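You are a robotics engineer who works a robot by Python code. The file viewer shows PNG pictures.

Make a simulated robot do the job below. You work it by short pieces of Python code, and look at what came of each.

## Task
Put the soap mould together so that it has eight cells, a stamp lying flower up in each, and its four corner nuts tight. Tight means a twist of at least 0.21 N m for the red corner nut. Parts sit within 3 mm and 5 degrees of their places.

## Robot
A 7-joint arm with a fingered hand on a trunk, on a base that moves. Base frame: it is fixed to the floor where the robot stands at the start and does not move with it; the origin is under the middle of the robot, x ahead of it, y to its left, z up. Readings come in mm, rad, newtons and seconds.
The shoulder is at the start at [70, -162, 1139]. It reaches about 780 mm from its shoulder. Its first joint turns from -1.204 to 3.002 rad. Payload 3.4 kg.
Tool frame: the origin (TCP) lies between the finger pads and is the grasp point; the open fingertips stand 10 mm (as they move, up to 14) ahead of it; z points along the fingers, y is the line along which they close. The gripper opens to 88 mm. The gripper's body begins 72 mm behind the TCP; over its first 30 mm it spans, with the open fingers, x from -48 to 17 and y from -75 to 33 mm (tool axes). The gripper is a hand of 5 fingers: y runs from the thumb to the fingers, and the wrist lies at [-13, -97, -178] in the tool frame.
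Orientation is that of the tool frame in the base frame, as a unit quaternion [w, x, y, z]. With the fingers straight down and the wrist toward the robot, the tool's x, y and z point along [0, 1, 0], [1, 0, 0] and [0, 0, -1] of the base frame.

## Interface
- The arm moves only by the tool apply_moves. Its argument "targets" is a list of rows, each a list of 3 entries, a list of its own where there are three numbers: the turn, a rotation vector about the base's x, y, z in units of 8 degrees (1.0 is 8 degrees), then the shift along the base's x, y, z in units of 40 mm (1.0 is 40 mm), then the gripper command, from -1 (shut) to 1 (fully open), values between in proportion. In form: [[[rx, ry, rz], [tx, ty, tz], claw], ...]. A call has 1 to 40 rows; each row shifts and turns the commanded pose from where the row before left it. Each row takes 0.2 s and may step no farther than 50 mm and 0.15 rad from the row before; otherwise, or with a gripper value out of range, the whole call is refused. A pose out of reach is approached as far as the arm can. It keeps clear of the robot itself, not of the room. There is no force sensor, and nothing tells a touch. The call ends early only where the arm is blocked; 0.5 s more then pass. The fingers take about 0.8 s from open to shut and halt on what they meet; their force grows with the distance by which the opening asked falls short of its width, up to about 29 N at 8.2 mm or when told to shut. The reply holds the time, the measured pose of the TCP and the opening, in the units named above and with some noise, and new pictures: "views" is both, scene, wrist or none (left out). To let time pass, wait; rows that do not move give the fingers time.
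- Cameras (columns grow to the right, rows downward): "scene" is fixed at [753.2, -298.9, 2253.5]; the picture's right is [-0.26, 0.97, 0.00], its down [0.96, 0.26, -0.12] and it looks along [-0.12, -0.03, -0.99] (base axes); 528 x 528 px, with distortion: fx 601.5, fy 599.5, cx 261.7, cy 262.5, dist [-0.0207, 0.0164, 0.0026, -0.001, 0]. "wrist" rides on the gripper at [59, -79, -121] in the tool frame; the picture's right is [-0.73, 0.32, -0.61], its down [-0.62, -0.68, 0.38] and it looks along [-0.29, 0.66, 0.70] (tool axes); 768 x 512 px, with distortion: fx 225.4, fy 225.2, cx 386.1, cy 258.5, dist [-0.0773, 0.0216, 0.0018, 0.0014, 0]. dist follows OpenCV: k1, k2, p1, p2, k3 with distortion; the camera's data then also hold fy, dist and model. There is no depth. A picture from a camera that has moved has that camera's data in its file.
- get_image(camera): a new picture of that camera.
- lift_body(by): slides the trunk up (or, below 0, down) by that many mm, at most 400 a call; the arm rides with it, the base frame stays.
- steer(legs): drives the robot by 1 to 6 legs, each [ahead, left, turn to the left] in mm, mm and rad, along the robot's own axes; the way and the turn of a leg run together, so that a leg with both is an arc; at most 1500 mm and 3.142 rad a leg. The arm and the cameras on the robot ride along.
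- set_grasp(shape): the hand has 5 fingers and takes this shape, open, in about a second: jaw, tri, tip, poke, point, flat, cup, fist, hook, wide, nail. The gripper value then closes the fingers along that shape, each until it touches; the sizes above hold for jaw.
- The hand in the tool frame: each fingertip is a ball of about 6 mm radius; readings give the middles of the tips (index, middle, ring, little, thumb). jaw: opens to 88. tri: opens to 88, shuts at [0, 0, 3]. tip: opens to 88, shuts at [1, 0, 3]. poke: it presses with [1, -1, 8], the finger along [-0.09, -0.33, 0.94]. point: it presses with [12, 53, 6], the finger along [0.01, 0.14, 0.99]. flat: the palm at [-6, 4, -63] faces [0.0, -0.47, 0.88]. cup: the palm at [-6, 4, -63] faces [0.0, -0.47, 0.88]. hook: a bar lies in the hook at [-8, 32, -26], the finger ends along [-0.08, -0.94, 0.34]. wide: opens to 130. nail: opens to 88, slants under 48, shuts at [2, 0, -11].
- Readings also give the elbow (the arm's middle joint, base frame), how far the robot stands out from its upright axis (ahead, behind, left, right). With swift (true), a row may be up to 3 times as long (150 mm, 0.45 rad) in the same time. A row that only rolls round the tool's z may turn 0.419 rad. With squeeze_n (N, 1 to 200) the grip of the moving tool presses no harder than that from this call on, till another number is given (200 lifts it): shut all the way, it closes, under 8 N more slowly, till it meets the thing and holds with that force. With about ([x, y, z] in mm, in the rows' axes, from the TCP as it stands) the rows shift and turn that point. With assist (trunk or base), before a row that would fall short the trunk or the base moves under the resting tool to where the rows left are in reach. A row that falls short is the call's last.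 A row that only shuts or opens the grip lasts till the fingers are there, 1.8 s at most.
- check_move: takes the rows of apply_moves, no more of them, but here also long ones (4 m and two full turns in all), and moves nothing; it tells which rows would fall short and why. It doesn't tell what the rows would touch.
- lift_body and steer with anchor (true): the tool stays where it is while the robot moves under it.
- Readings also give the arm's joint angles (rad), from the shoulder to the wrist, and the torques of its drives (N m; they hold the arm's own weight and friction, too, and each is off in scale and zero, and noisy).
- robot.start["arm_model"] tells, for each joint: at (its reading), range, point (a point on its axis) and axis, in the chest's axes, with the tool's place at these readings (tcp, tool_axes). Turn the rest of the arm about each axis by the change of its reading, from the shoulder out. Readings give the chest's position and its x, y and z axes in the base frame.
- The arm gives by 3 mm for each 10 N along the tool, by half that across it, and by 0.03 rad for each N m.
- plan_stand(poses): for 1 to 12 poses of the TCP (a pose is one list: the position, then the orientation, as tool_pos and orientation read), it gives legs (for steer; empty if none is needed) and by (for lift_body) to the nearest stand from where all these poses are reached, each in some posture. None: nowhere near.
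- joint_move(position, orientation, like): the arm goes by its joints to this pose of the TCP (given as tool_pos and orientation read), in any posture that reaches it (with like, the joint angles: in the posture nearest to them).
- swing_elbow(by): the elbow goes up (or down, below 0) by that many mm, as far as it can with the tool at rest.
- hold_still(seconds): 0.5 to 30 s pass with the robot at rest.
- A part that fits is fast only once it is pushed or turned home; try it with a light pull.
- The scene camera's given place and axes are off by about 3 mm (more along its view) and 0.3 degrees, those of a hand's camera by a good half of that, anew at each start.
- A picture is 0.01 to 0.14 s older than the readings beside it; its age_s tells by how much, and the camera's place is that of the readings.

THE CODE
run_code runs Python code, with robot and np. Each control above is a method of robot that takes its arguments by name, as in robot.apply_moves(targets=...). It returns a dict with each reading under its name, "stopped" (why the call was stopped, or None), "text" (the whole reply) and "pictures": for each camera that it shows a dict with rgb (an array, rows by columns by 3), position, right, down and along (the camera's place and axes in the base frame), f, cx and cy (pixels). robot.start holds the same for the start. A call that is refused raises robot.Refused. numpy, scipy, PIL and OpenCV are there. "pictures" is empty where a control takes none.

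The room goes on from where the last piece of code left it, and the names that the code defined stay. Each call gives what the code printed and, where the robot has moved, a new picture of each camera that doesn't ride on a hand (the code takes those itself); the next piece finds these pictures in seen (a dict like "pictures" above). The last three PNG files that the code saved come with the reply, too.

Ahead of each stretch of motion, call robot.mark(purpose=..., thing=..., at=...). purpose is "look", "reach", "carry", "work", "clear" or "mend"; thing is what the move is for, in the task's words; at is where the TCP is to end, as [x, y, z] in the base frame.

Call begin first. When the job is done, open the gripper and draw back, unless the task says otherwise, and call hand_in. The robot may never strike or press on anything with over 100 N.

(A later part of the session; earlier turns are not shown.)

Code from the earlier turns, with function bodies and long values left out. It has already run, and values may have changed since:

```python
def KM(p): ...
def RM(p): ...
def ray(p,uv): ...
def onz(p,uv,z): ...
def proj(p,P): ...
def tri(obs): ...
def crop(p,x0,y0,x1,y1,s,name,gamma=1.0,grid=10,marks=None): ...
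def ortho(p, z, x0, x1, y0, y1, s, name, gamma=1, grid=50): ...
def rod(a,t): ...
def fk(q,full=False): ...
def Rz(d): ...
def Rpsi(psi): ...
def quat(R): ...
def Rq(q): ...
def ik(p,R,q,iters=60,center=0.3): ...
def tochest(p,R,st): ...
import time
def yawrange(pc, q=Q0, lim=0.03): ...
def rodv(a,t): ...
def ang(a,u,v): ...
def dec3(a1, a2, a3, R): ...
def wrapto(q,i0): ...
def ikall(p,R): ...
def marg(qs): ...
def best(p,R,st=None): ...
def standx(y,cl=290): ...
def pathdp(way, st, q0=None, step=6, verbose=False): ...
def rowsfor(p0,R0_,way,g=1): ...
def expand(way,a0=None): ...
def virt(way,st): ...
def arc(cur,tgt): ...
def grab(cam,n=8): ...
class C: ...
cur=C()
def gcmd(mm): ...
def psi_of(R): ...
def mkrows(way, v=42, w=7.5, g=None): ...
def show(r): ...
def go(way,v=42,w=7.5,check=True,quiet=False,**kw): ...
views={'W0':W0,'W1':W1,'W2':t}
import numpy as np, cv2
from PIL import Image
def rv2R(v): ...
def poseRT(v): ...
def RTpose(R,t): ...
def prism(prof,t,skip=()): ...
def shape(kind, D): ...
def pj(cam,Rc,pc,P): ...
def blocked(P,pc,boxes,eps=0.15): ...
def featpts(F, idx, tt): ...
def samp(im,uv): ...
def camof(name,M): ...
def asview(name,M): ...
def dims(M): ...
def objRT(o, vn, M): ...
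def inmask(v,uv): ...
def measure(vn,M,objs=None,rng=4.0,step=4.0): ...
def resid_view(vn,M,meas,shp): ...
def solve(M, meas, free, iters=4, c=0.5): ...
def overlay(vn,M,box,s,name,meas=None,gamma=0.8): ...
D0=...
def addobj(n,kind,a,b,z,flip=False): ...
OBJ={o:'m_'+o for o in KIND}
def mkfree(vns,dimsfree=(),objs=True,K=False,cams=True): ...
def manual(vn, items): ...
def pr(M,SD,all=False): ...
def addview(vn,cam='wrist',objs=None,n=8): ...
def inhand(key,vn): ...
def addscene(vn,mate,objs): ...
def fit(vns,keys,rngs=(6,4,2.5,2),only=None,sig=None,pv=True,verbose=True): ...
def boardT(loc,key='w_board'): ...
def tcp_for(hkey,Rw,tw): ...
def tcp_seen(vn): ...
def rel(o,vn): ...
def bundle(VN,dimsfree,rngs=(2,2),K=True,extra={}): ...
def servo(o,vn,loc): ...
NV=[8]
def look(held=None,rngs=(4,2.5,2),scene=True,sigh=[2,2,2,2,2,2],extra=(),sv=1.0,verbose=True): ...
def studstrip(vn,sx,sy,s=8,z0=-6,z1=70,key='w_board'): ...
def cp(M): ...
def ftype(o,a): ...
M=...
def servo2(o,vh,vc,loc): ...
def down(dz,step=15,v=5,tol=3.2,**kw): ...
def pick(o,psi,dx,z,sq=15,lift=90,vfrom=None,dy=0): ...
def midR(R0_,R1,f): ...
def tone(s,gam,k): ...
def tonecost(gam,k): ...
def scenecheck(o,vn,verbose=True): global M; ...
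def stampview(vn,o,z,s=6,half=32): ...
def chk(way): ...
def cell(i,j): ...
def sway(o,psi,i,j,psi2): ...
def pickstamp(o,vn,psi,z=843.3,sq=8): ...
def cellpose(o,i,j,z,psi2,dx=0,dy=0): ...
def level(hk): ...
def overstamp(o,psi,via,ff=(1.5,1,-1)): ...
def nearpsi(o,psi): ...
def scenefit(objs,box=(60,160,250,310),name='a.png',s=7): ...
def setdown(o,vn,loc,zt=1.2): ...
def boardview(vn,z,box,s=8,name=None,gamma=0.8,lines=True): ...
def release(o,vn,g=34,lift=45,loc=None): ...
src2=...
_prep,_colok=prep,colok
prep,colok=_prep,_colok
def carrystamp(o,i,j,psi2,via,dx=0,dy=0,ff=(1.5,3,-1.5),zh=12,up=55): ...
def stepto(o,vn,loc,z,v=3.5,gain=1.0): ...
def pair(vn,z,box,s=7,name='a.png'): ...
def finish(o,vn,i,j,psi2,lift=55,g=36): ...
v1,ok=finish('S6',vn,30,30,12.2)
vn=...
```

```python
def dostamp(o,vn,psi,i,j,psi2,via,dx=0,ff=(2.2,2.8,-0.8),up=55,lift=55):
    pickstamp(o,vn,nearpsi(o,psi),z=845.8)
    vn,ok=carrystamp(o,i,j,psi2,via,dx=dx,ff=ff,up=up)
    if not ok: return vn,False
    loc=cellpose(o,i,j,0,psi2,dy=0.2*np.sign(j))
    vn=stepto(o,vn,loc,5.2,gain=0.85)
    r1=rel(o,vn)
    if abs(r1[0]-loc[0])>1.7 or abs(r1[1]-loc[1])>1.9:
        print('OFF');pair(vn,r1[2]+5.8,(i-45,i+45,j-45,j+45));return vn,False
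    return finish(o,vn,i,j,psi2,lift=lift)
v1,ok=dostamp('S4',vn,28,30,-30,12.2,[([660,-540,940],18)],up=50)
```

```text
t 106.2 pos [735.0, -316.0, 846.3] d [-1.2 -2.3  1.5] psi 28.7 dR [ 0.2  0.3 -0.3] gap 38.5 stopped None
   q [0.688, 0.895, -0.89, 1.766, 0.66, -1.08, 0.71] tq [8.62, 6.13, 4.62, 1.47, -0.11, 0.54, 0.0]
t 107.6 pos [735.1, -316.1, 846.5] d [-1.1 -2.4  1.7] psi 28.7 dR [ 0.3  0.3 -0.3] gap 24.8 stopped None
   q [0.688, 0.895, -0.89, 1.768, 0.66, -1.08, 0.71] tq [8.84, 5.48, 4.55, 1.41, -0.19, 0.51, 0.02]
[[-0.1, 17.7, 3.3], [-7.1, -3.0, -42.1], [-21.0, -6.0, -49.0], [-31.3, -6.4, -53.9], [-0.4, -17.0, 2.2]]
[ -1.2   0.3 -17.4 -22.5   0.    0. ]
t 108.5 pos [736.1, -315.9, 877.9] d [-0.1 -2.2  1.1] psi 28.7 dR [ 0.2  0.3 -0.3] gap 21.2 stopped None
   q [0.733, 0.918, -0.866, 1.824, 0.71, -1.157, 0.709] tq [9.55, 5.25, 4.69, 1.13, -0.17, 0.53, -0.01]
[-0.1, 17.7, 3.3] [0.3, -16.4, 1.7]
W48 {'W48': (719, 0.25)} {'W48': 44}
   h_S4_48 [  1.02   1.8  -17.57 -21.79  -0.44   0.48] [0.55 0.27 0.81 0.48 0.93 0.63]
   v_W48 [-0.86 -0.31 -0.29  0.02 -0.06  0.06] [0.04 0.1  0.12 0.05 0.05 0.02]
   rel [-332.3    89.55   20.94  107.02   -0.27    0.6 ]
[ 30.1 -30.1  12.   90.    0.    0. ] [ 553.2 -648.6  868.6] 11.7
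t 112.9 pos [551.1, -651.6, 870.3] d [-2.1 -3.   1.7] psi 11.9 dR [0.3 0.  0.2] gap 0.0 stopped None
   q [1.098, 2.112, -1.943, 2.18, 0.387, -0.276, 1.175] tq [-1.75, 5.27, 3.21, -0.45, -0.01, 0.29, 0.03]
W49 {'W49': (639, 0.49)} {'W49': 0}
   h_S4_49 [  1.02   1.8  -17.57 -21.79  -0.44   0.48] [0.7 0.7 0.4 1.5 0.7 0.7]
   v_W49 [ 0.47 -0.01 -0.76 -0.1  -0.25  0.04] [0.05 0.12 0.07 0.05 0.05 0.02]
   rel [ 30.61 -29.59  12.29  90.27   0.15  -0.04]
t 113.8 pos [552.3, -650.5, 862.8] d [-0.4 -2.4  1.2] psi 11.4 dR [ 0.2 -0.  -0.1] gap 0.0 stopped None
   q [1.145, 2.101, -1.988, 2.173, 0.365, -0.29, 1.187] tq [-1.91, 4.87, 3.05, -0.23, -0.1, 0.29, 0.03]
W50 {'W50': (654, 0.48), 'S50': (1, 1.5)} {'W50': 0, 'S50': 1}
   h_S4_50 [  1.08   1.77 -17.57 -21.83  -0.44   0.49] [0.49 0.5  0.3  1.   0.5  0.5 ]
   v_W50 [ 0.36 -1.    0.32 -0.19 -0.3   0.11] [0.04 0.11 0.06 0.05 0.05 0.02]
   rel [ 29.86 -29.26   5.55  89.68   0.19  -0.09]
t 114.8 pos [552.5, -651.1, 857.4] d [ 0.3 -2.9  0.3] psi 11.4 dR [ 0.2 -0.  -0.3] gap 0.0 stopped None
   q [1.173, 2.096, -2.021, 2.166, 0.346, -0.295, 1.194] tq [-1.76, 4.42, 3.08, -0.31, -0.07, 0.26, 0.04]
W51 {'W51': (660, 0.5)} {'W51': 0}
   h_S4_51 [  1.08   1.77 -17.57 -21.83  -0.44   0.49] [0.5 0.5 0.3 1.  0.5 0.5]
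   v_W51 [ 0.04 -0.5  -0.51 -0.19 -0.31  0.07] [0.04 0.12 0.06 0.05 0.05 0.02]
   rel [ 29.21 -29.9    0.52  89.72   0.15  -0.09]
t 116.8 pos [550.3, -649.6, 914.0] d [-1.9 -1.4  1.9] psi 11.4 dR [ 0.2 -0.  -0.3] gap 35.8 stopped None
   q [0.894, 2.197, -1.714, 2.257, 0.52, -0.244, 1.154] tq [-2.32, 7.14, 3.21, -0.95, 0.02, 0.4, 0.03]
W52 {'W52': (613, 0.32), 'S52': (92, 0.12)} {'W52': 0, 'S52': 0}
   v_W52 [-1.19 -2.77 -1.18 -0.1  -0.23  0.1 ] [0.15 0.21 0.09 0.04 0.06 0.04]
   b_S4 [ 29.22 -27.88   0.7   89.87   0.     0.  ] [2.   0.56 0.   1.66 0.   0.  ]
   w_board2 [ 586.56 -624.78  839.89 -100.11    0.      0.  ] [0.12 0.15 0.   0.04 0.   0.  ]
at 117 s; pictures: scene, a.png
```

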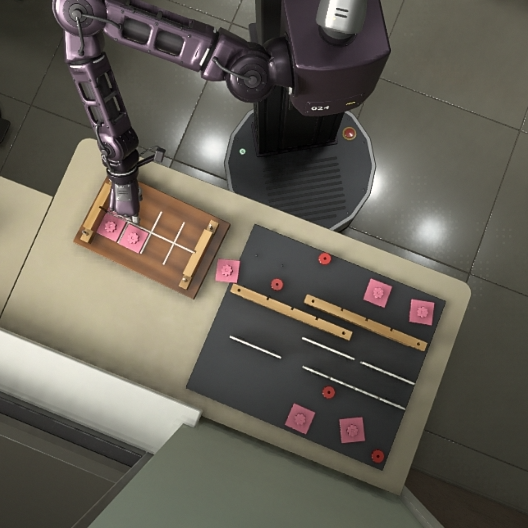

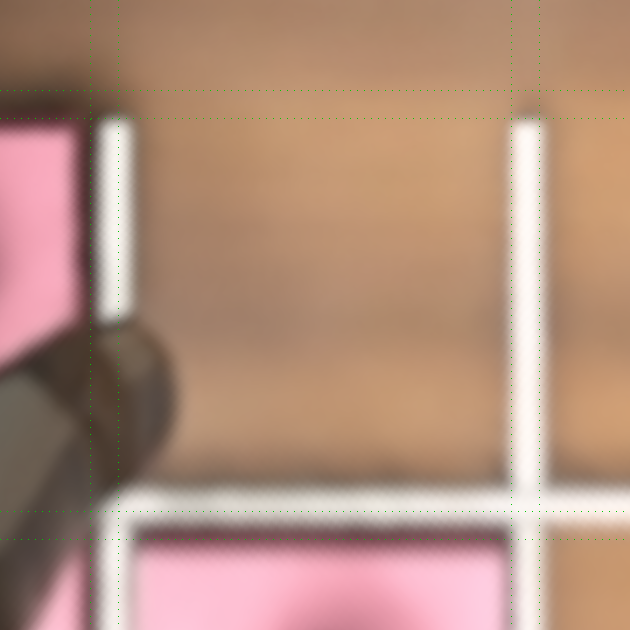

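```python
sn='S52';q=asview(sn,M)
a=onz(q,(217.3,259.5),834);b=onz(q,(238.3,282.3),834);c=(a+b)/2;print(a,b,np.linalg.norm(a-b))
M['w_S4']=np.array([c[0],c[1],827.5,np.degrees(np.arctan2(*(b-a)[[1,0]]))+45,0,0]);OBJ['S4']='w_S4'
n=NV[0];NV[0]+=1;sn='S%d'%n;addview(sn,'scene',dict(OBJ),n=6);views['W52']['objs']['S4']='w_S4'
Mb=cp(M)
fit([sn],['w_S4','m_L2','m_N2','m_D1'],sig={'w_S4':[3,3,0,3,0,0],'m_L2':[2,2,0,1,0,0],'m_N2':[2,2,0,0,0,0],'m_D1':[2,2,0,1,0,0]},rngs=(5,3,3))
for k in('m_L2','m_N2','m_D1'): print(k,(M[k]-Mb[k]).round(2));M[k][:]=Mb[k]
overlay(sn,M,(190,235,290,320),11,'a.png',1)
overlay('W52',M,(100,0,400,200),4,'b.png')
```

```text
[ 607.82956121 -455.25945637  834.        ] [ 647.43246394 -392.68808365  834.        ] 74.05110795469378
{'S53': (767, 0.14)}
   w_S4 [ 626.63 -426.04  827.5   100.42    0.      0.  ] [0.23 0.25 0.   0.83 0.   0.  ]
   m_L2 [ 683.33 -257.44    0.    -97.31    0.      0.  ] [0.1  0.19 0.   0.06 0.   0.  ]
   m_N2 [ 628.61 -304.3     0.      0.      0.      0.  ] [0.28 0.28 0.   0.   0.   0.  ]
   m_D1 [ 782.23 -314.92    0.    -97.29    0.      0.  ] [0.16 0.39 0.   0.24 0.   0.  ]
    S53 {'L2': 62, 'D1': 29, 'S4': 31, 'N2': 19}
m_L2 [ 0.01  0.02  0.   -0.    0.    0.  ]
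m_N2 [-0.11 -0.    0.    0.    0.    0.  ]
m_D1 [ 0.01  0.01  0.   -0.02  0.    0.  ]
at 117 s; pictures: a.png, b.png
```

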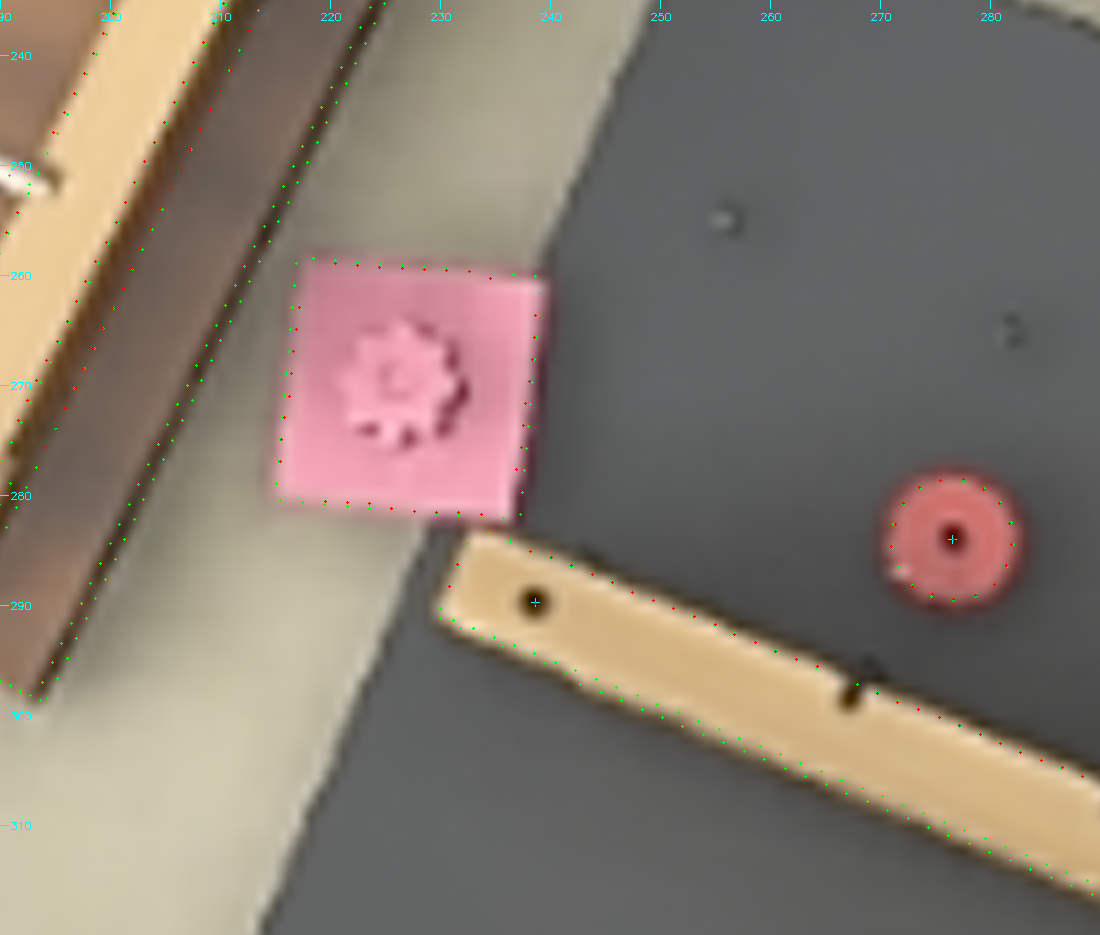

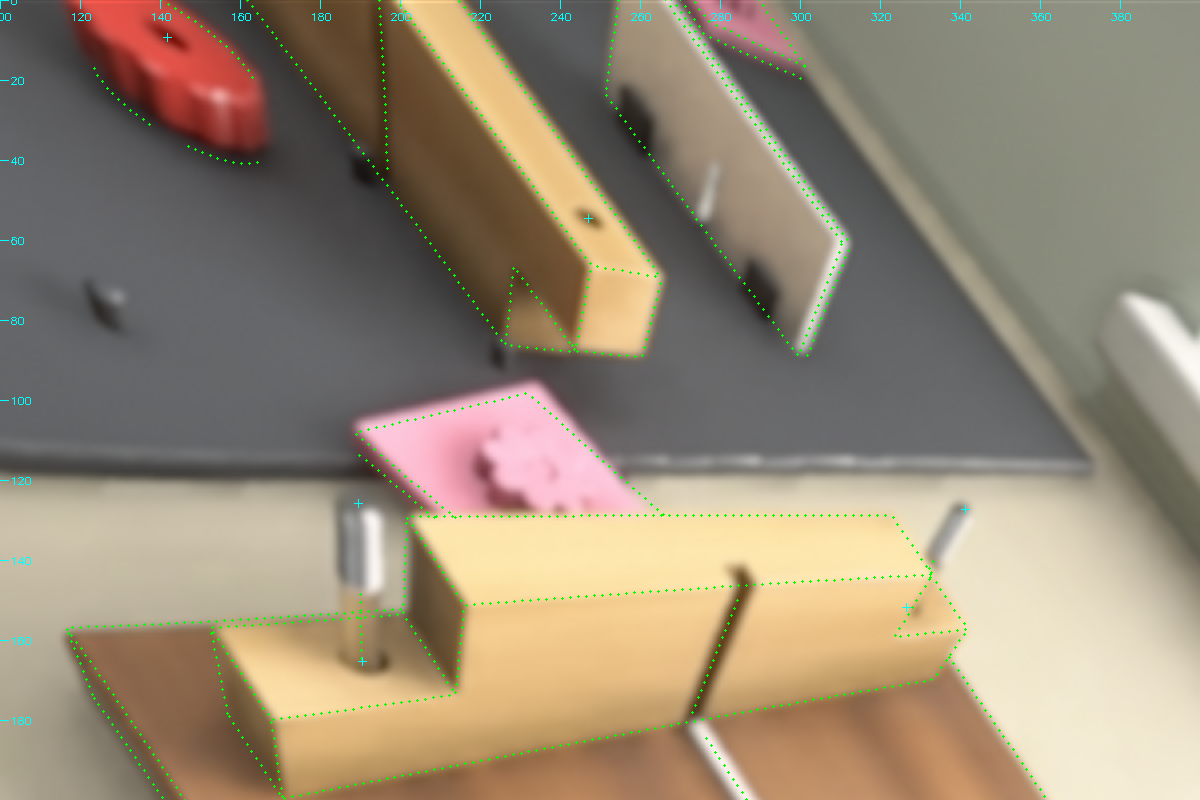

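```python
robot.mark(purpose='mend',thing='stamp',at=[627,-426,843])
psi=M['w_S4'][3]-22.5-90;P=np.r_[M['w_S4'][:2],0]+[1,2,0]
r=go([([620,-560,925],5,gcmd(38)),(P+[0,0,915],psi),(P+[0,0,868],psi,None,25)],v=38)
if r:
    M['w_S4'][:]=RTpose(rv2R(np.radians(4.5)*np.array([0.992,-0.127,0]))@poseRT(M['w_S4'])[0],M['w_S4'][:3])
    vn=look(None,extra=[('S4',[2,2,2,2,3,3])],rngs=(6,4,2.5,2))
    print(tcp_seen(vn)[0]-M['w_S4'][:3])
    overlay(vn,M,(240,200,500,440),5,'a.png',1)
```

```text
t 120.5 pos [626.7, -425.1, 868.3] d [-0.9 -1.1  0.3] psi -12.2 dR [ 0.3  0.1 -0.1] gap 37.1 stopped None
   q [-1.114, 2.262, 0.305, 2.34, 0.494, -1.187, 2.484] tq [7.56, 3.48, 2.45, -0.18, -0.28, -0.28, 0.02]
W54 {'W54': (543, 0.17), 'S54': (13, 0.16)} {'W54': 0, 'S54': 0}
   v_W54 [-0.31  0.32 -0.39 -0.04 -0.07  0.05] [0.09 0.1  0.07 0.04 0.04 0.03]
   w_S4 [ 626.86 -425.01  826.1    98.68   -1.9    -9.82] [0.31 0.29 0.64 0.46 0.92 0.53]
[-1.31153279  0.08285314 41.72328514]
at 120 s; pictures: scene, a.png
```

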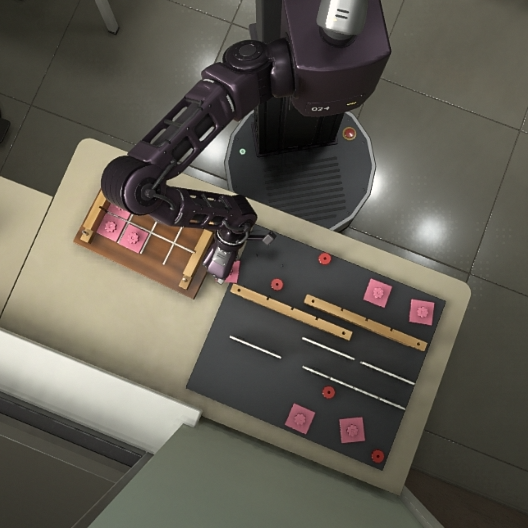

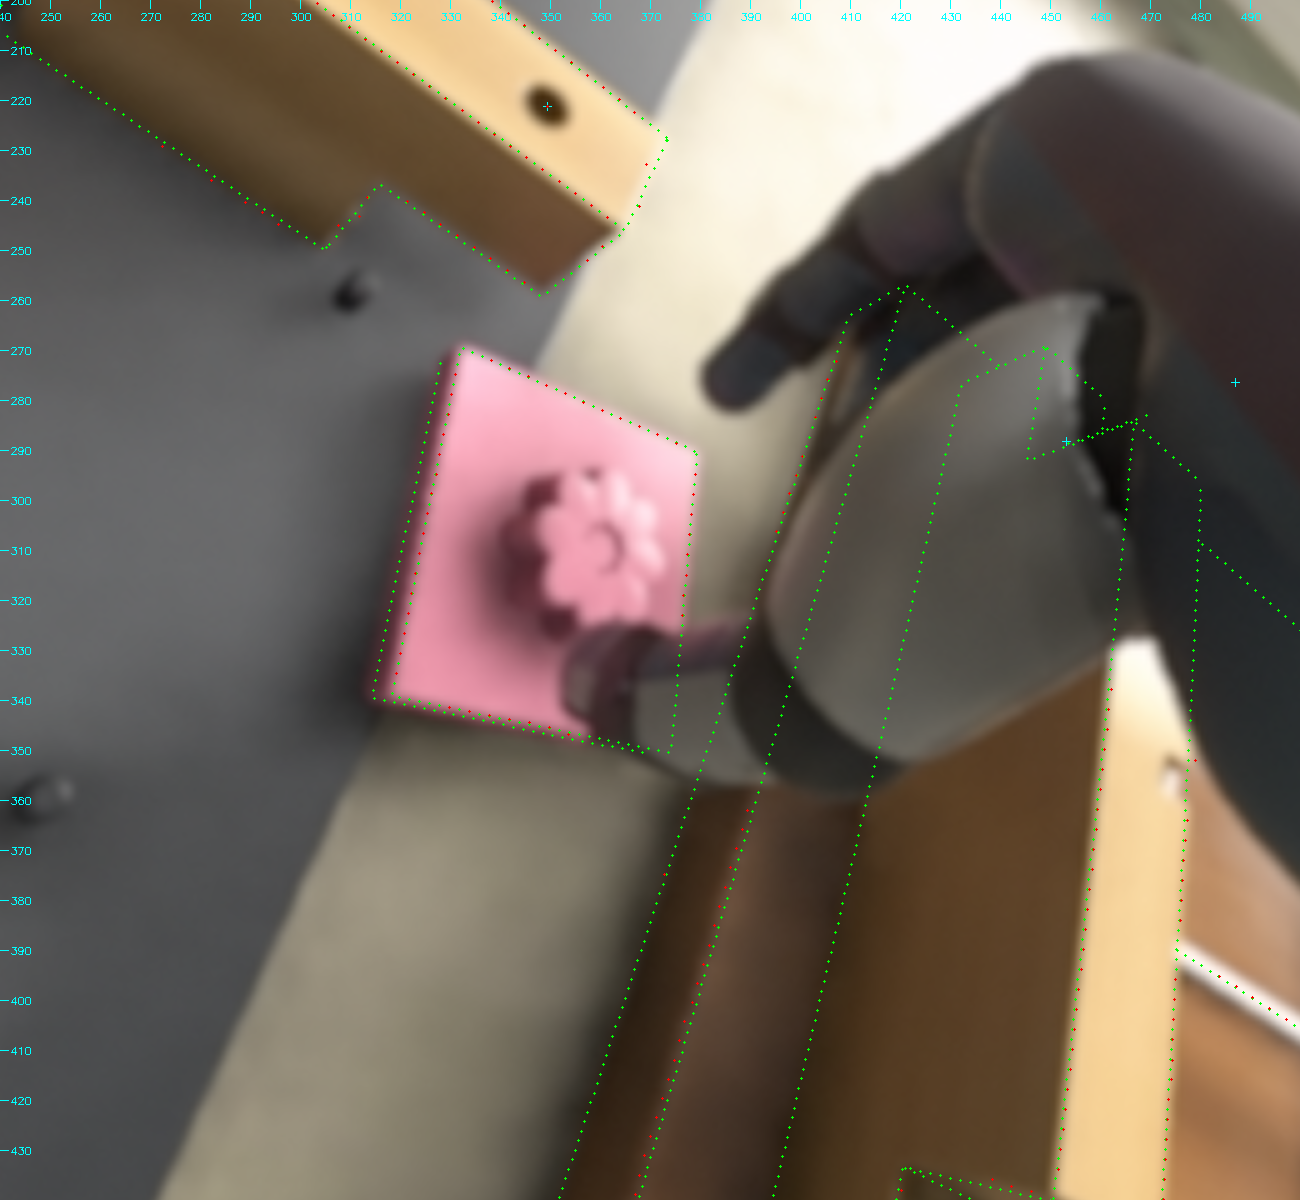

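```python
Rw,tw=poseRT(M['w_S4']);Rw=Rw@Rz(-90)
M['h_S4b']=np.array([-0.8,0.6,-15.9,22.5,0,0])
p,R=tcp_for('h_S4b',Rw,tw);ps,Rs=tcp_seen(vn);pc,Rc=views[vn]['cmd'];off=pc-ps;Rk=R@Rs.T@Rc;print(p,off,psi_of(R))
r=go([(p+off-R[:,2]*12,Rk,None,16),(p+off,Rk,None,6)],w=5)
r=go([(cur.p,cur.R,-1)],squeeze_n=8);print(r['fingertips'])
OBJ['S4']='h_S4b'
r=go([(cur.p+[0,0,8],cur.R,None,6),(cur.p+[0,0,30],Rpsi(psi_of(cur.R)),None,12)],w=5);print(r['fingertips'])
vn=look('S4',rngs=(5,3,2),sigh=[2,2,1.5,3,3,3],scene=False)
overlay(vn,M,(270,220,450,400),6,'a.png',1)
```

```text
[ 627.38123543 -428.53215462  841.63215658] [2.08528981 0.89008985 0.17270987] -13.646093052018081
t 122.3 pos [628.8, -429.5, 842.1] d [-0.7 -1.9  0.3] psi -13.7 dR [ 0.1  0.2 -0. ] gap 38.1 stopped None
   q [-1.159, 2.19, 0.229, 2.29, 0.269, -1.052, 2.655] tq [6.81, 3.12, 2.04, 0.24, -0.26, -0.22, 0.04]
t 123.1 pos [628.8, -429.6, 842.4] d [-0.7 -2.   0.6] psi -13.7 dR [ 0.1  0.2 -0. ] gap 26.3 stopped None
   q [-1.157, 2.189, 0.229, 2.292, 0.269, -1.052, 2.655] tq [7.12, 3.44, 1.81, -0.02, 0.01, 0.09, -0.05]
[[0.3, 17.2, 4.6], [-6.9, -2.2, -39.7], [-21.5, -4.8, -46.6], [-30.3, -6.6, -51.5], [0.3, -23.3, 1.7]]
t 124.4 pos [629.3, -429.9, 873.1] d [-0.2 -2.3  1.3] psi -13.8 dR [ 0.1  0.1 -0.1] gap 16.4 stopped None
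   q [-1.056, 2.34, 0.218, 2.342, 0.511, -1.143, 2.578] tq [7.94, 3.45, 2.23, -0.59, -0.25, -0.3, 0.07]
[[1.1, 10.5, 4.2], [-7.3, -3.3, -45.5], [-21.2, -6.1, -52.5], [-29.6, -6.7, -57.1], [-0.1, -22.9, 3.2]]
W55 {'W55': (551, 0.28)} {'W55': 46}
   h_S4_55 [ -4.6    0.98 -18.27  22.83   2.43  -0.13] [0.58 0.37 1.   0.84 0.83 1.56]
   v_W55 [-1.55 -0.3   0.15 -0.05 -0.19  0.1 ] [0.09 0.11 0.08 0.04 0.04 0.03]
   rel [-201.5     1.02   15.23  109.15    2.56   -0.06]
at 124 s; pictures: scene, a.png
```

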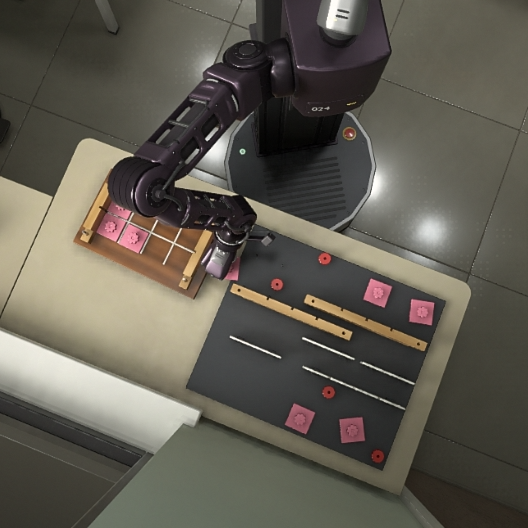

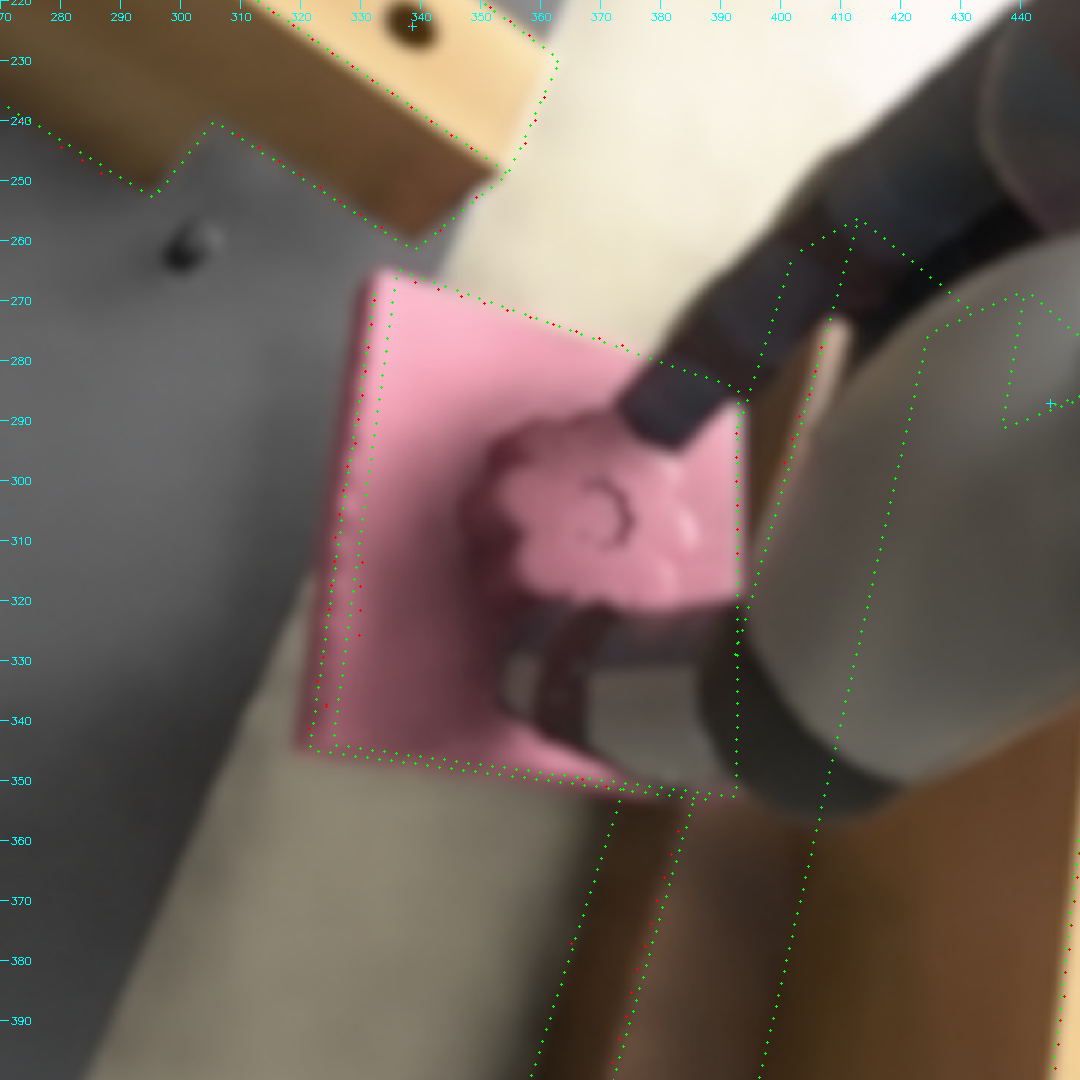

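```python
k=OBJ['S4'];M[k][:]=[-5.6,2.3,-16.5,22.5,0,0]
fit([vn],[k],rngs=(2.5,2,2),sig={k:[2,2,1.5,3,2,2]})
overlay(vn,M,(300,240,430,370),8,'a.png',1)
```

```text
{'W55': (543, 0.28)}
   h_S4_55 [ -6.15   2.59 -16.89  22.67  -0.38  -0.51] [0.88 0.38 1.11 0.77 0.91 1.69]
   v_W55 [-1.5  -0.29  0.13 -0.05 -0.18  0.11] [0.09 0.1  0.08 0.04 0.04 0.03]
    W55 {'S4': 38}
at 124 s; pictures: a.png
```

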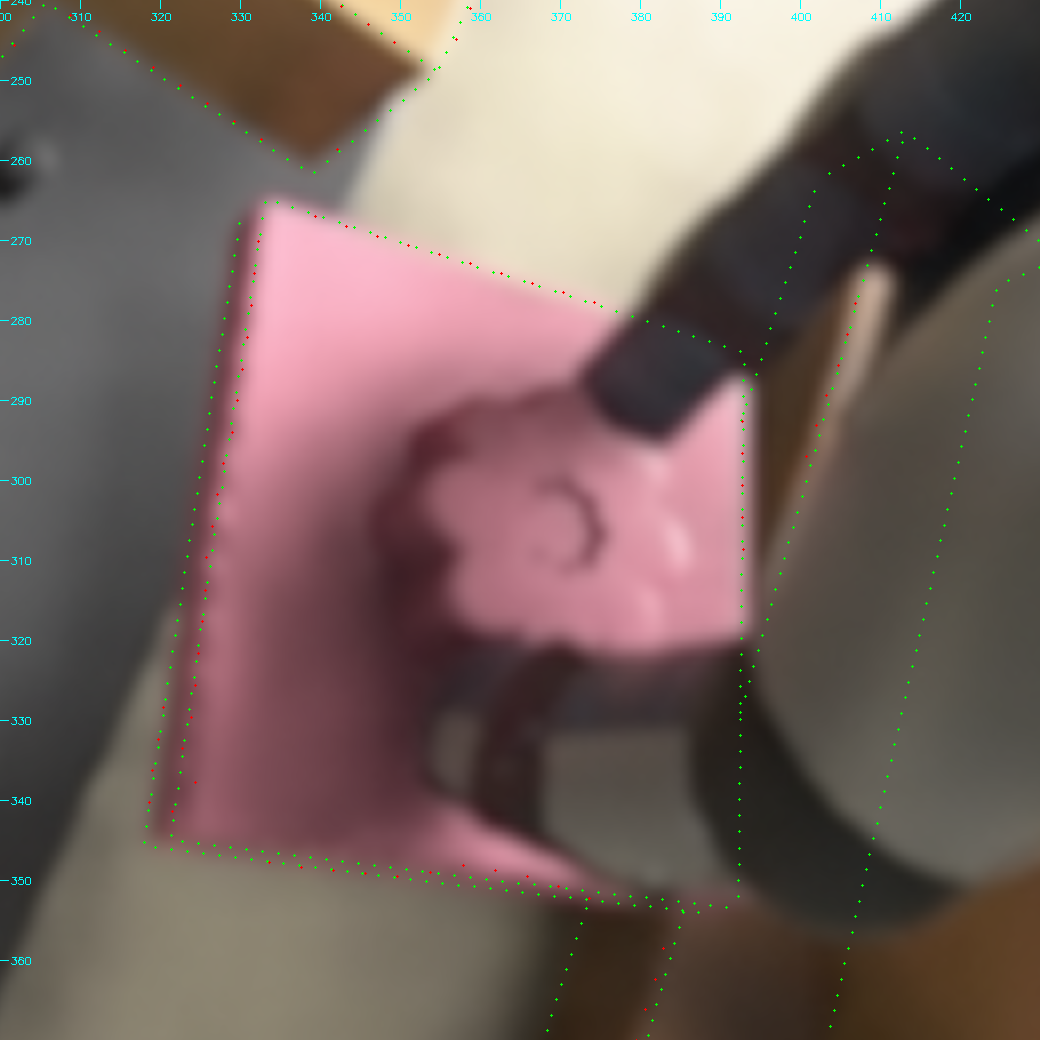

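```python
def held(o,vn=None):
    t=np.array(cur.r['fingertips']);d=np.linalg.norm(t[0]-t[4])
    if d<27: print('LOST',d);return False
    return True
def lower(o,vn,i,j,psi2,lift=55):
    if not held(o): return vn,False
    loc=cellpose(o,i,j,0,psi2,dy=0.2*np.sign(j))
    vn=stepto(o,vn,loc,5.2,gain=0.85);r1=rel(o,vn)
    if not held(o) or abs(r1[0]-loc[0])>1.7 or abs(r1[1]-loc[1])>1.9:
        print('OFF');pair(vn,r1[2]+5.8,(i-45,i+45,j-45,j+45));return vn,False
    return finish(o,vn,i,j,psi2,lift=lift)
b=cell(-90,30);robot.mark(purpose='carry',thing='stamp',at=[round(b[0]),round(b[1]),857])
loc=cellpose('S4',-90,30,12,-32.8,dx=2.5)
p,R=tcp_for(OBJ['S4'],*boardT(loc,OBJ['board']));p=p+[1,2.3,-0.8];print(p,psi_of(R))
r=go([(cur.p+[0,0,15],cur.R,None,15),(cur.p+[0,-10,44],cur.R,None,20),([p[0],p[1],917],R,None,25),(p+[0,0,22],R,None,18),(p,R,None,12)],w=5)
if r:
    print(r['fingertips']);vn=look('S4',sigh=[.7,.7,.5,1.5,.7,.7])
    pair(vn,rel('S4',vn)[2]+5.8,(-135,-45,-15,75))
```

```text
[ 636.47710539 -547.00441464  867.90486759] -32.77491106483364
t 127.3 pos [635.2, -548.9, 868.3] d [-1.3 -1.9  0.4] psi -32.8 dR [0.1 0.2 0. ] gap 16.5 stopped None
   q [-0.761, 2.028, -0.106, 2.265, 0.545, -1.094, 2.478] tq [5.34, 7.11, 1.95, -0.58, -0.26, -0.22, 0.06]
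[[1.5, 10.7, 4.3], [-7.6, -2.5, -48.9], [-21.2, -2.4, -55.7], [-31.3, -5.0, -59.2], [0.6, -22.2, 3.1]]
W56 {'W56': (403, 0.37), 'S56': (10, 0.29)} {'W56': 13, 'S56': 10}
   h_S4_56 [ -5.37   2.94 -17.04  21.5   -0.45  -0.24] [0.32 0.33 0.38 0.97 0.63 0.65]
   v_W56 [-1.1  -0.07 -0.32 -0.26  0.2  -0.04] [0.1  0.04 0.13 0.04 0.07 0.02]
   rel [-87.79  30.19  11.52  88.76  -0.32   0.57]
at 127 s; pictures: scene, a.png
```

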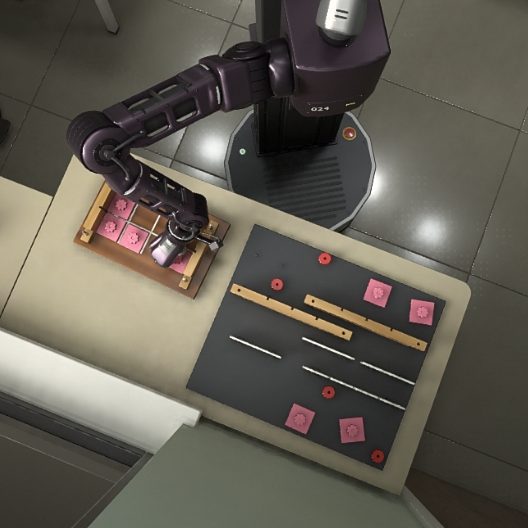

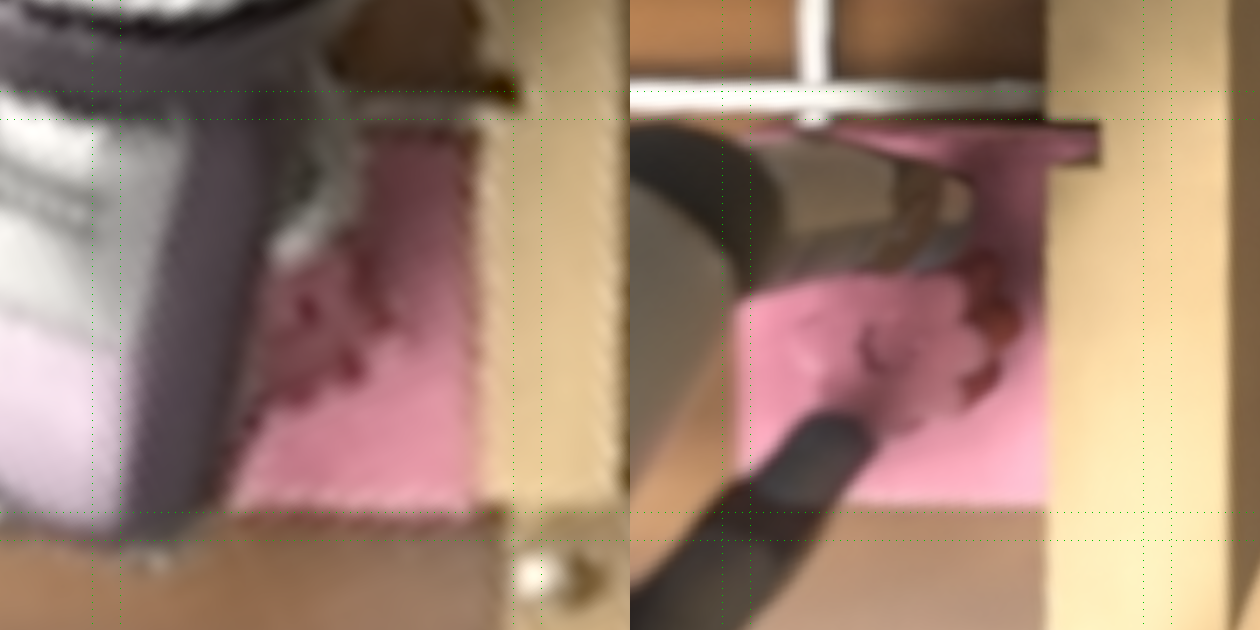

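```python
VN=['S0','W3','W4','W6','S6','W7','S7','W8','W13','S13','W14','S14','W15','W17','S17','W19','W22','S22','W23','W24','S24','W25','W30','W40','W41','W46','W47','W52','S53','W54','W56']
views['W52']['objs']['S4']='w_S4'
Mpre=cp(M)
ex={k:([1,1,1,1,0,0],M[k].copy()) for k in('b_A','b_B','b_S1','b_S5','b_S6')}
ex['w_S4']=([1,1,1,1,1,1],M['w_S4'].copy())
t0=time.time()
me,SD=bundle(VN,[d for d in D0 if d not in('rf','hf','hs','ds','mx','my')]+['zl'],extra=ex,rngs=(2,));print(time.time()-t0)
```

```text
{'S0': (873, 0.09), 'W3': (565, 0.19), 'W4': (846, 0.15), 'W6': (692, 0.16), 'S6': (844, 0.09), 'W7': (456, 0.14), 'S7': (768, 0.09), 'W8': (436, 0.13), 'W13': (476, 0.13), 'S13': (785, 0.09), 'W14': (374, 0.16), 'S14': (782, 0.09), 'W15': (656, 0.18), 'W17': (369, 0.28), 'S17': (876, 0.1), 'W19': (383, 0.22), 'W22': (446, 0.32), 'S22': (878, 0.1), 'W23': (375, 0.23), 'W24': (319, 0.24), 'S24': (850, 0.1), 'W25': (208, 0.21), 'W30': (477, 0.2), 'W40': (670, 0.23), 'W41': (473, 0.2), 'W46': (656, 0.18), 'W47': (715, 0.21), 'W52': (639, 0.23), 'S53': (769, 0.1), 'W54': (542, 0.16), 'W56': (400, 0.21)}
t=19.68(0.0) h=47.23(0.1) lap=23.33(0.1) Ls=171.46(0.2) Ll=291.66(0.3) sx=256.22(0.2) sy=135.77(0.2) pitch=60.02(0.1) Ld=125.97(0.2) LD=244.16(0.3) td=3.80(0.0) hd=44.63(0.1) a=52.39(0.1) ha=6.05(0.1) rn=13.00(0.1) hn=14.39(0.1) bx=319.12(0.3) by=197.11(0.2) bh=17.62(0.2) zm=828.32(0.9) al=116.77(0.2) as=56.59(0.1) zl=2.81(0.1)
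   scene [-1.88  2.39  5.67 -0.19 -0.25 -0.07] [1.26 1.31 4.68 0.09 0.06 0.04]
   hand [-0.23  0.17 -0.22 -0.01 -0.05 -0.09] [0.54 0.45 0.66 0.04 0.05 0.04]
   Ks [0.16 0.17 1.6  0.31] [0.34 0.84 1.05 0.34]
   Kw [ 0.1   0.15 -0.74  0.03] [0.07 0.18 0.13 0.03]
   w_board [ 588.45 -615.43  839.72 -100.14    0.      0.  ] [0.27 0.27 0.87 0.05 0.   0.  ]
   v_W3 [ 0.56 -0.16 -0.97  0.05  0.06  0.01] [0.34 0.33 0.28 0.05 0.06 0.04]
   v_W4 [ 0.92 -0.66  0.09  0.06  0.03  0.01] [0.28 0.29 0.18 0.04 0.04 0.04]
   h_A [ -2.12  -2.54 -32.31 -95.24   3.75  -3.48] [0.16 0.16 0.32 0.09 0.22 0.18]
   v_W6 [ 0.21  0.33 -0.2  -0.01  0.03  0.04] [0.29 0.29 0.2  0.04 0.05 0.04]
   v_W7 [-0.81  0.05  0.22  0.01  0.08 -0.04] [0.29 0.27 0.23 0.05 0.07 0.04]
   h_A6 [ -2.18  -2.23 -31.93 -94.36   4.39  -3.27] [0.18 0.14 0.32 0.09 0.2  0.18]
   h_A_8 [ -2.25  -2.42 -32.1  -94.86   3.83  -3.28] [0.19 0.17 0.38 0.15 0.27 0.27]
   v_W8 [ 0.06  0.75 -0.64  0.08  0.1  -0.03] [0.29 0.27 0.22 0.05 0.08 0.04]
   h_A_13 [ -2.24  -1.46 -31.88 -92.37   4.83  -3.19] [0.16 0.15 0.29 0.1  0.19 0.2 ]
   v_W13 [ 0.18 -0.48 -0.38  0.1   0.1  -0.11] [0.25 0.25 0.2  0.04 0.06 0.04]
   b_A [-128.22    0.57    0.83   90.02    0.      0.  ] [0.11 0.09 0.12 0.04 0.   0.  ]
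   v_W14 [-0.47  0.21  0.02 -0.04  0.13 -0.02] [0.28 0.26 0.21 0.05 0.08 0.04]
   v_W15 [ 0.1  -0.17  0.98 -0.04 -0.02 -0.06] [0.28 0.31 0.2  0.06 0.05 0.03]
   w_board2 [ 587.04 -624.51  839.79 -100.21    0.      0.  ] [0.26 0.26 0.85 0.05 0.   0.  ]
   h_B_17 [ -2.79  -2.15 -33.77  83.56   0.42   0.4 ] [0.16 0.16 0.32 0.08 0.17 0.15]
   v_W17 [ 0.35 -0.17  0.5  -0.09 -0.    0.14] [0.32 0.29 0.29 0.06 0.08 0.05]
   h_B_19 [ -2.86  -2.02 -33.7   83.76   0.55   0.12] [0.19 0.18 0.37 0.14 0.2  0.25]
   v_W19 [ 0.56  0.49 -0.1  -0.05 -0.03  0.2 ] [0.35 0.29 0.3  0.06 0.09 0.05]
   h_B_22 [ -2.57  -2.22 -33.27  84.04   0.6    0.52] [0.15 0.15 0.29 0.09 0.16 0.17]
   v_W22 [ 0.18 -0.91 -0.02  0.02  0.02 -0.11] [0.3  0.28 0.24 0.05 0.09 0.05]
   b_B [127.76   0.09   1.65 -89.85   0.     0.  ] [0.12 0.1  0.17 0.06 0.   0.  ]
   v_W23 [-0.57  0.07  0.44 -0.03  0.05  0.1 ] [0.33 0.29 0.28 0.06 0.09 0.04]
   v_W24 [ 0.6  -0.24  0.54 -0.05 -0.01  0.04] [0.32 0.27 0.28 0.06 0.08 0.05]
   v_W25 [ 0.14  0.29 -0.84 -0.07  0.03  0.02] [0.3  0.29 0.25 0.05 0.08 0.06]
   b_S1 [90.32 28.73  1.2  89.79  0.    0.  ] [0.17 0.21 0.33 0.39 0.   0.  ]
   v_W30 [-0.49  0.02  1.05  0.07  0.03 -0.02] [0.25 0.27 0.22 0.05 0.05 0.04]
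   b_S5 [ 90.93 -29.18   1.27  90.97   0.     0.  ] [0.13 0.08 0.21 0.18 0.   0.  ]
   v_W40 [-0.24  0.63 -0.19  0.03 -0.12 -0.  ] [0.3  0.3  0.2  0.05 0.05 0.03]
   v_W41 [ 0.13  1.36 -0.36 -0.03  0.06  0.05] [0.29 0.31 0.22 0.05 0.05 0.03]
   b_S6 [29.78 30.65  0.71 89.44  0.    0.  ] [0.13 0.15 0.26 0.36 0.   0.  ]
   v_W46 [-0.04 -0.31 -0.21 -0.14 -0.02 -0.05] [0.27 0.27 0.18 0.05 0.06 0.03]
   v_W47 [-0.27 -0.08  0.31  0.03 -0.13 -0.1 ] [0.22 0.23 0.2  0.05 0.05 0.03]
   v_W52 [-0.62 -1.7  -0.4  -0.18 -0.04 -0.03] [0.28 0.28 0.19 0.05 0.06 0.03]
   w_S4 [ 626.97 -425.39  826.28   98.66   -2.71   -9.49] [0.28 0.28 0.84 0.35 0.47 0.39]
   v_W54 [-0.04  0.61  0.03 -0.07 -0.    0.01] [0.25 0.25 0.17 0.05 0.05 0.04]
   h_S4_56 [ -5.58   2.77 -17.12  21.55  -0.21   0.17] [1.77 1.25 2.18 1.3  1.79 1.82]
   v_W56 [-0.63  0.35  0.14 -0.17  0.03 -0.06] [0.32 0.32 0.21 0.05 0.07 0.03]
63.998313188552856
at 127 s; pictures: none, as the robot has not moved
```

```python
M['D_a'][0]=52.6;HX=M['D_sx'][0]/2;HY=M['D_sy'][0]/2
k=OBJ['S4'];M[k][:]=[-6.2,2.7,-16.8,22.3,-0.3,-0.3]
fit(['W55'],[views['W55']['objs']['S4']],rngs=(2,2),sig={views['W55']['objs']['S4']:[1,1,.7,2,1,1]})
M[k][:]=M[views['W55']['objs']['S4']]
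fit(['W56','S56'],[k],rngs=(2,2),sig={k:[.7,.7,.5,1.5,.7,.7]},only=['S4','board','A','B','S1','S5','S6']);print(rel('S4','W56'))
v1,ok=lower('S4','W56',-90,30,-32.8)
```

```text
{'W55': (541, 0.15)}
   h_S4_55 [ -6.51   2.76 -17.    22.71  -0.63  -0.58] [0.37 0.22 0.53 0.52 0.55 0.87]
   v_W55 [-1.22 -0.04  0.53 -0.05 -0.11  0.07] [0.07 0.09 0.06 0.03 0.04 0.02]
    W55 {'S4': 41}
{'W56': (317, 0.19), 'S56': (196, 0.22)}
   h_S4_56 [ -5.69   3.18 -17.17  21.63  -0.88  -0.24] [0.32 0.34 0.38 0.97 0.63 0.65]
   v_W56 [-0.58  0.41  0.18 -0.14  0.06 -0.04] [0.16 0.11 0.19 0.06 0.08 0.04]
    W56 {'S4': 13}
    S56 {'S4': 11}
[-87.46735868  30.10553418  11.70224999  89.05259087  -0.71405924   0.40607318]
t 128.4 pos [635.6, -546.1, 860.1] d [-1.4 -1.2 -1.3] psi -32.1 dR [ 0.1  0.2 -0.3] gap 16.5 stopped None
   q [-0.808, 2.035, -0.082, 2.253, 0.522, -1.084, 2.496] tq [6.06, 6.92, 2.23, -0.49, -0.21, -0.24, 0.02]
W57 {'W57': (419, 0.29), 'S57': (6, 0.23)} {'W57': 11, 'S57': 6}
   h_S4_57 [ -5.58   3.08 -17.24  21.24  -0.92  -0.1 ] [0.28 0.31 0.27 0.82 0.49 0.48]
   v_W57 [-0.82 -0.33 -0.62 -0.1  -0.04  0.01] [0.08 0.03 0.12 0.03 0.07 0.02]
   rel [-89.27  29.43   4.54  89.41  -0.66   0.53]
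t 129.4 pos [636.5, -545.5, 858.5] d [-0.8 -1.3  0.5] psi -31.6 dR [ 0.1  0.1 -0.3] gap 16.5 stopped None
   q [-0.826, 2.032, -0.07, 2.244, 0.511, -1.079, 2.492] tq [5.59, 6.81, 2.37, -0.81, -0.21, -0.18, 0.05]
W58 {'W58': (417, 0.29), 'S58': (8, 0.23)} {'W58': 10, 'S58': 8}
   h_S4_58 [ -5.37   2.86 -17.23  20.92  -1.01  -0.03] [0.27 0.31 0.27 0.81 0.49 0.48]
   v_W58 [-0.96 -1.25  0.35 -0.23  0.02 -0.06] [0.08 0.03 0.12 0.03 0.07 0.02]
   rel [-89.54  30.23   2.1   89.59  -0.7    0.66]
t 131.4 pos [635.2, -545.8, 914.5] d [-2.1 -1.6  1.5] psi -31.4 dR [ 0.1  0.1 -0.2] gap 36.6 stopped None
   q [-0.508, 2.133, -0.265, 2.337, 0.653, -1.021, 2.429] tq [5.03, 8.32, 2.39, -0.89, -0.18, -0.28, 0.07]
W59 {'W59': (548, 0.15), 'S59': (46, 0.14)} {'W59': 0, 'S59': 0}
   v_W59 [-0.52 -0.22 -0.37 -0.19 -0.13 -0.07] [0.13 0.12 0.09 0.04 0.06 0.05]
   b_S4 [-89.94  30.88   0.7   90.02   0.     0.  ] [0.32 0.16 0.   0.54 0.   0.  ]
   w_board2 [ 586.82 -624.62  839.79 -100.37    0.      0.  ] [0.2  0.14 0.   0.06 0.   0.  ]
at 131 s; pictures: scene, a.png
```

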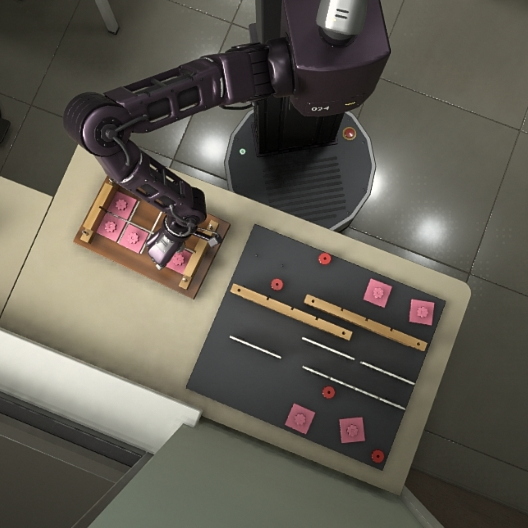

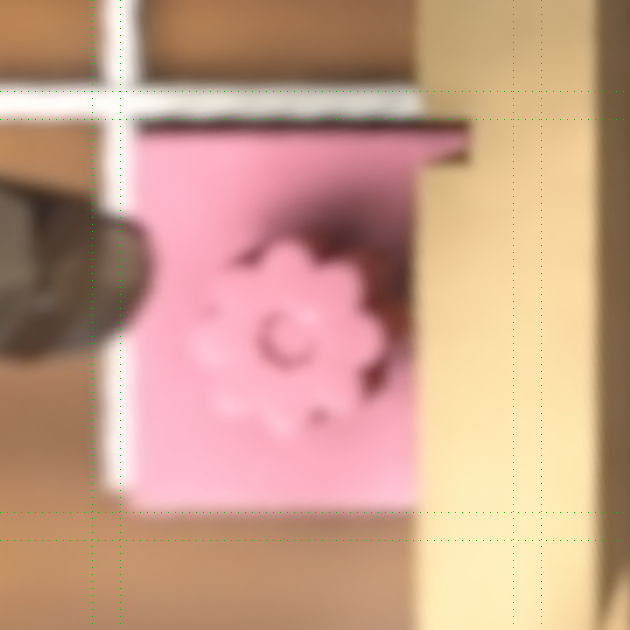

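```python
a=M['m_S2'];robot.mark(purpose='reach',thing='stamp',at=[round(a[0]),round(a[1]),845])
def lift(by,**kw):
    r=robot.lift_body(by=by,**kw);cur.r=r
    if not kw: cur.p=cur.p+[0,0,by]
    show(r);print(r['chest position']);return r
lift(45)
def chk2(way):
    w=[]
    for p,a in expand([(cur.p,psi_of(cur.R))]+way)[1:]: w.append((p,Rpsi(a)))
    return robot.check_move(targets=rowsfor(cur.p,cur.R,w))['text'].split('\n')[0]
b=cell(-90,-30);c=cell(30,-30);a3=M['m_S3']
w=[([640,-400,945],-5),([600,-200,930],12),([*a[:2],915],16),([*a[:2],845],16),([*a[:2],915],16),([620,-300,915],14),([600,-450,915],12),([*b[:2],915],12.2),([*b[:2],857],12.2),([*b[:2],915],12.2),
 ([620,-350,925],18),([*a3[:2],915],28.5),([*a3[:2],845],28.5),([*a3[:2],915],28.5),([620,-300,915],20),([600,-480,915],14),([*c[:2],915],12.2),([*c[:2],857],12.2)]
print(chk2(w))
```

```text
t 132.6 pos [637.0, -545.3, 958.2] d [-0.3 -1.1  0.2] psi -31.6 dR [ 0.2  0.2 -0.3] gap 36.6 stopped None
   q [-0.518, 2.131, -0.26, 2.335, 0.649, -1.023, 2.433] tq [5.64, 9.04, 1.95, -0.74, -0.12, -0.15, 0.0]
[157.4, -337.0, 1227.8]
would fall short: row 2, 3, 4, 5, 6, 12, 13, 14, 15 (row 2: joint 1, 2 at its end (1 is at the shoulder); short by 103.0 mm and 0.157 rad; another posture of the arm reaches the last pose; with assist the robot looks for a place from which the rows are in reach)
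at 133 s; pictures: scene
```

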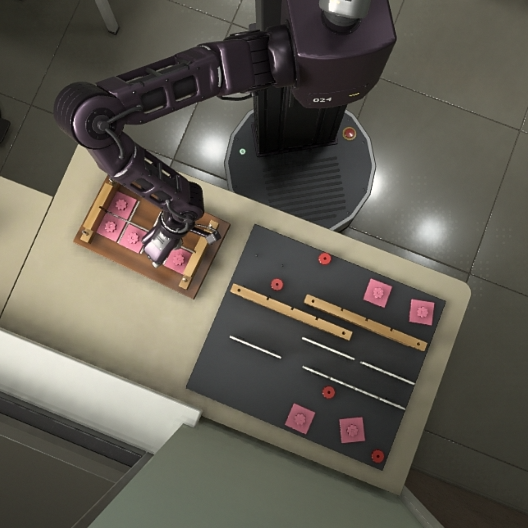

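```python
tail=[([*a[:2],915],16),([*a[:2],845],16),([*a[:2],915],16),([620,-300,915],14),([600,-450,915],12),([*b[:2],915],12.2),([*b[:2],857],12.2),([*b[:2],915],12.2)]
for head in([([680,-480,945],10),([660,-250,930],30)],[([700,-480,930],0),([700,-250,930],20)],[([640,-480,930],30),([620,-250,930],50)],[([660,-500,930],40),([640,-300,930],70),([600,-150,930],50)],[([760,-480,930],0),([720,-200,930],16)]):
    print(head,chk2(head+tail))
tail2=[([*a[:2],915],106),([*a[:2],845],106),([*a[:2],915],106),([620,-300,915],60),([600,-450,915],25),([*b[:2],915],12.2),([*b[:2],857],12.2),([*b[:2],915],12.2)]
print(chk2([([640,-400,940],40)]+tail2))
```

```text
[([680, -480, 945], 10), ([660, -250, 930], 30)] every row is in reach
[([700, -480, 930], 0), ([700, -250, 930], 20)] every row is in reach
[([640, -480, 930], 30), ([620, -250, 930], 50)] every row is in reach
[([660, -500, 930], 40), ([640, -300, 930], 70), ([600, -150, 930], 50)] every row is in reach
[([760, -480, 930], 0), ([720, -200, 930], 16)] every row is in reach
every row is in reach
at 133 s; pictures: scene
```

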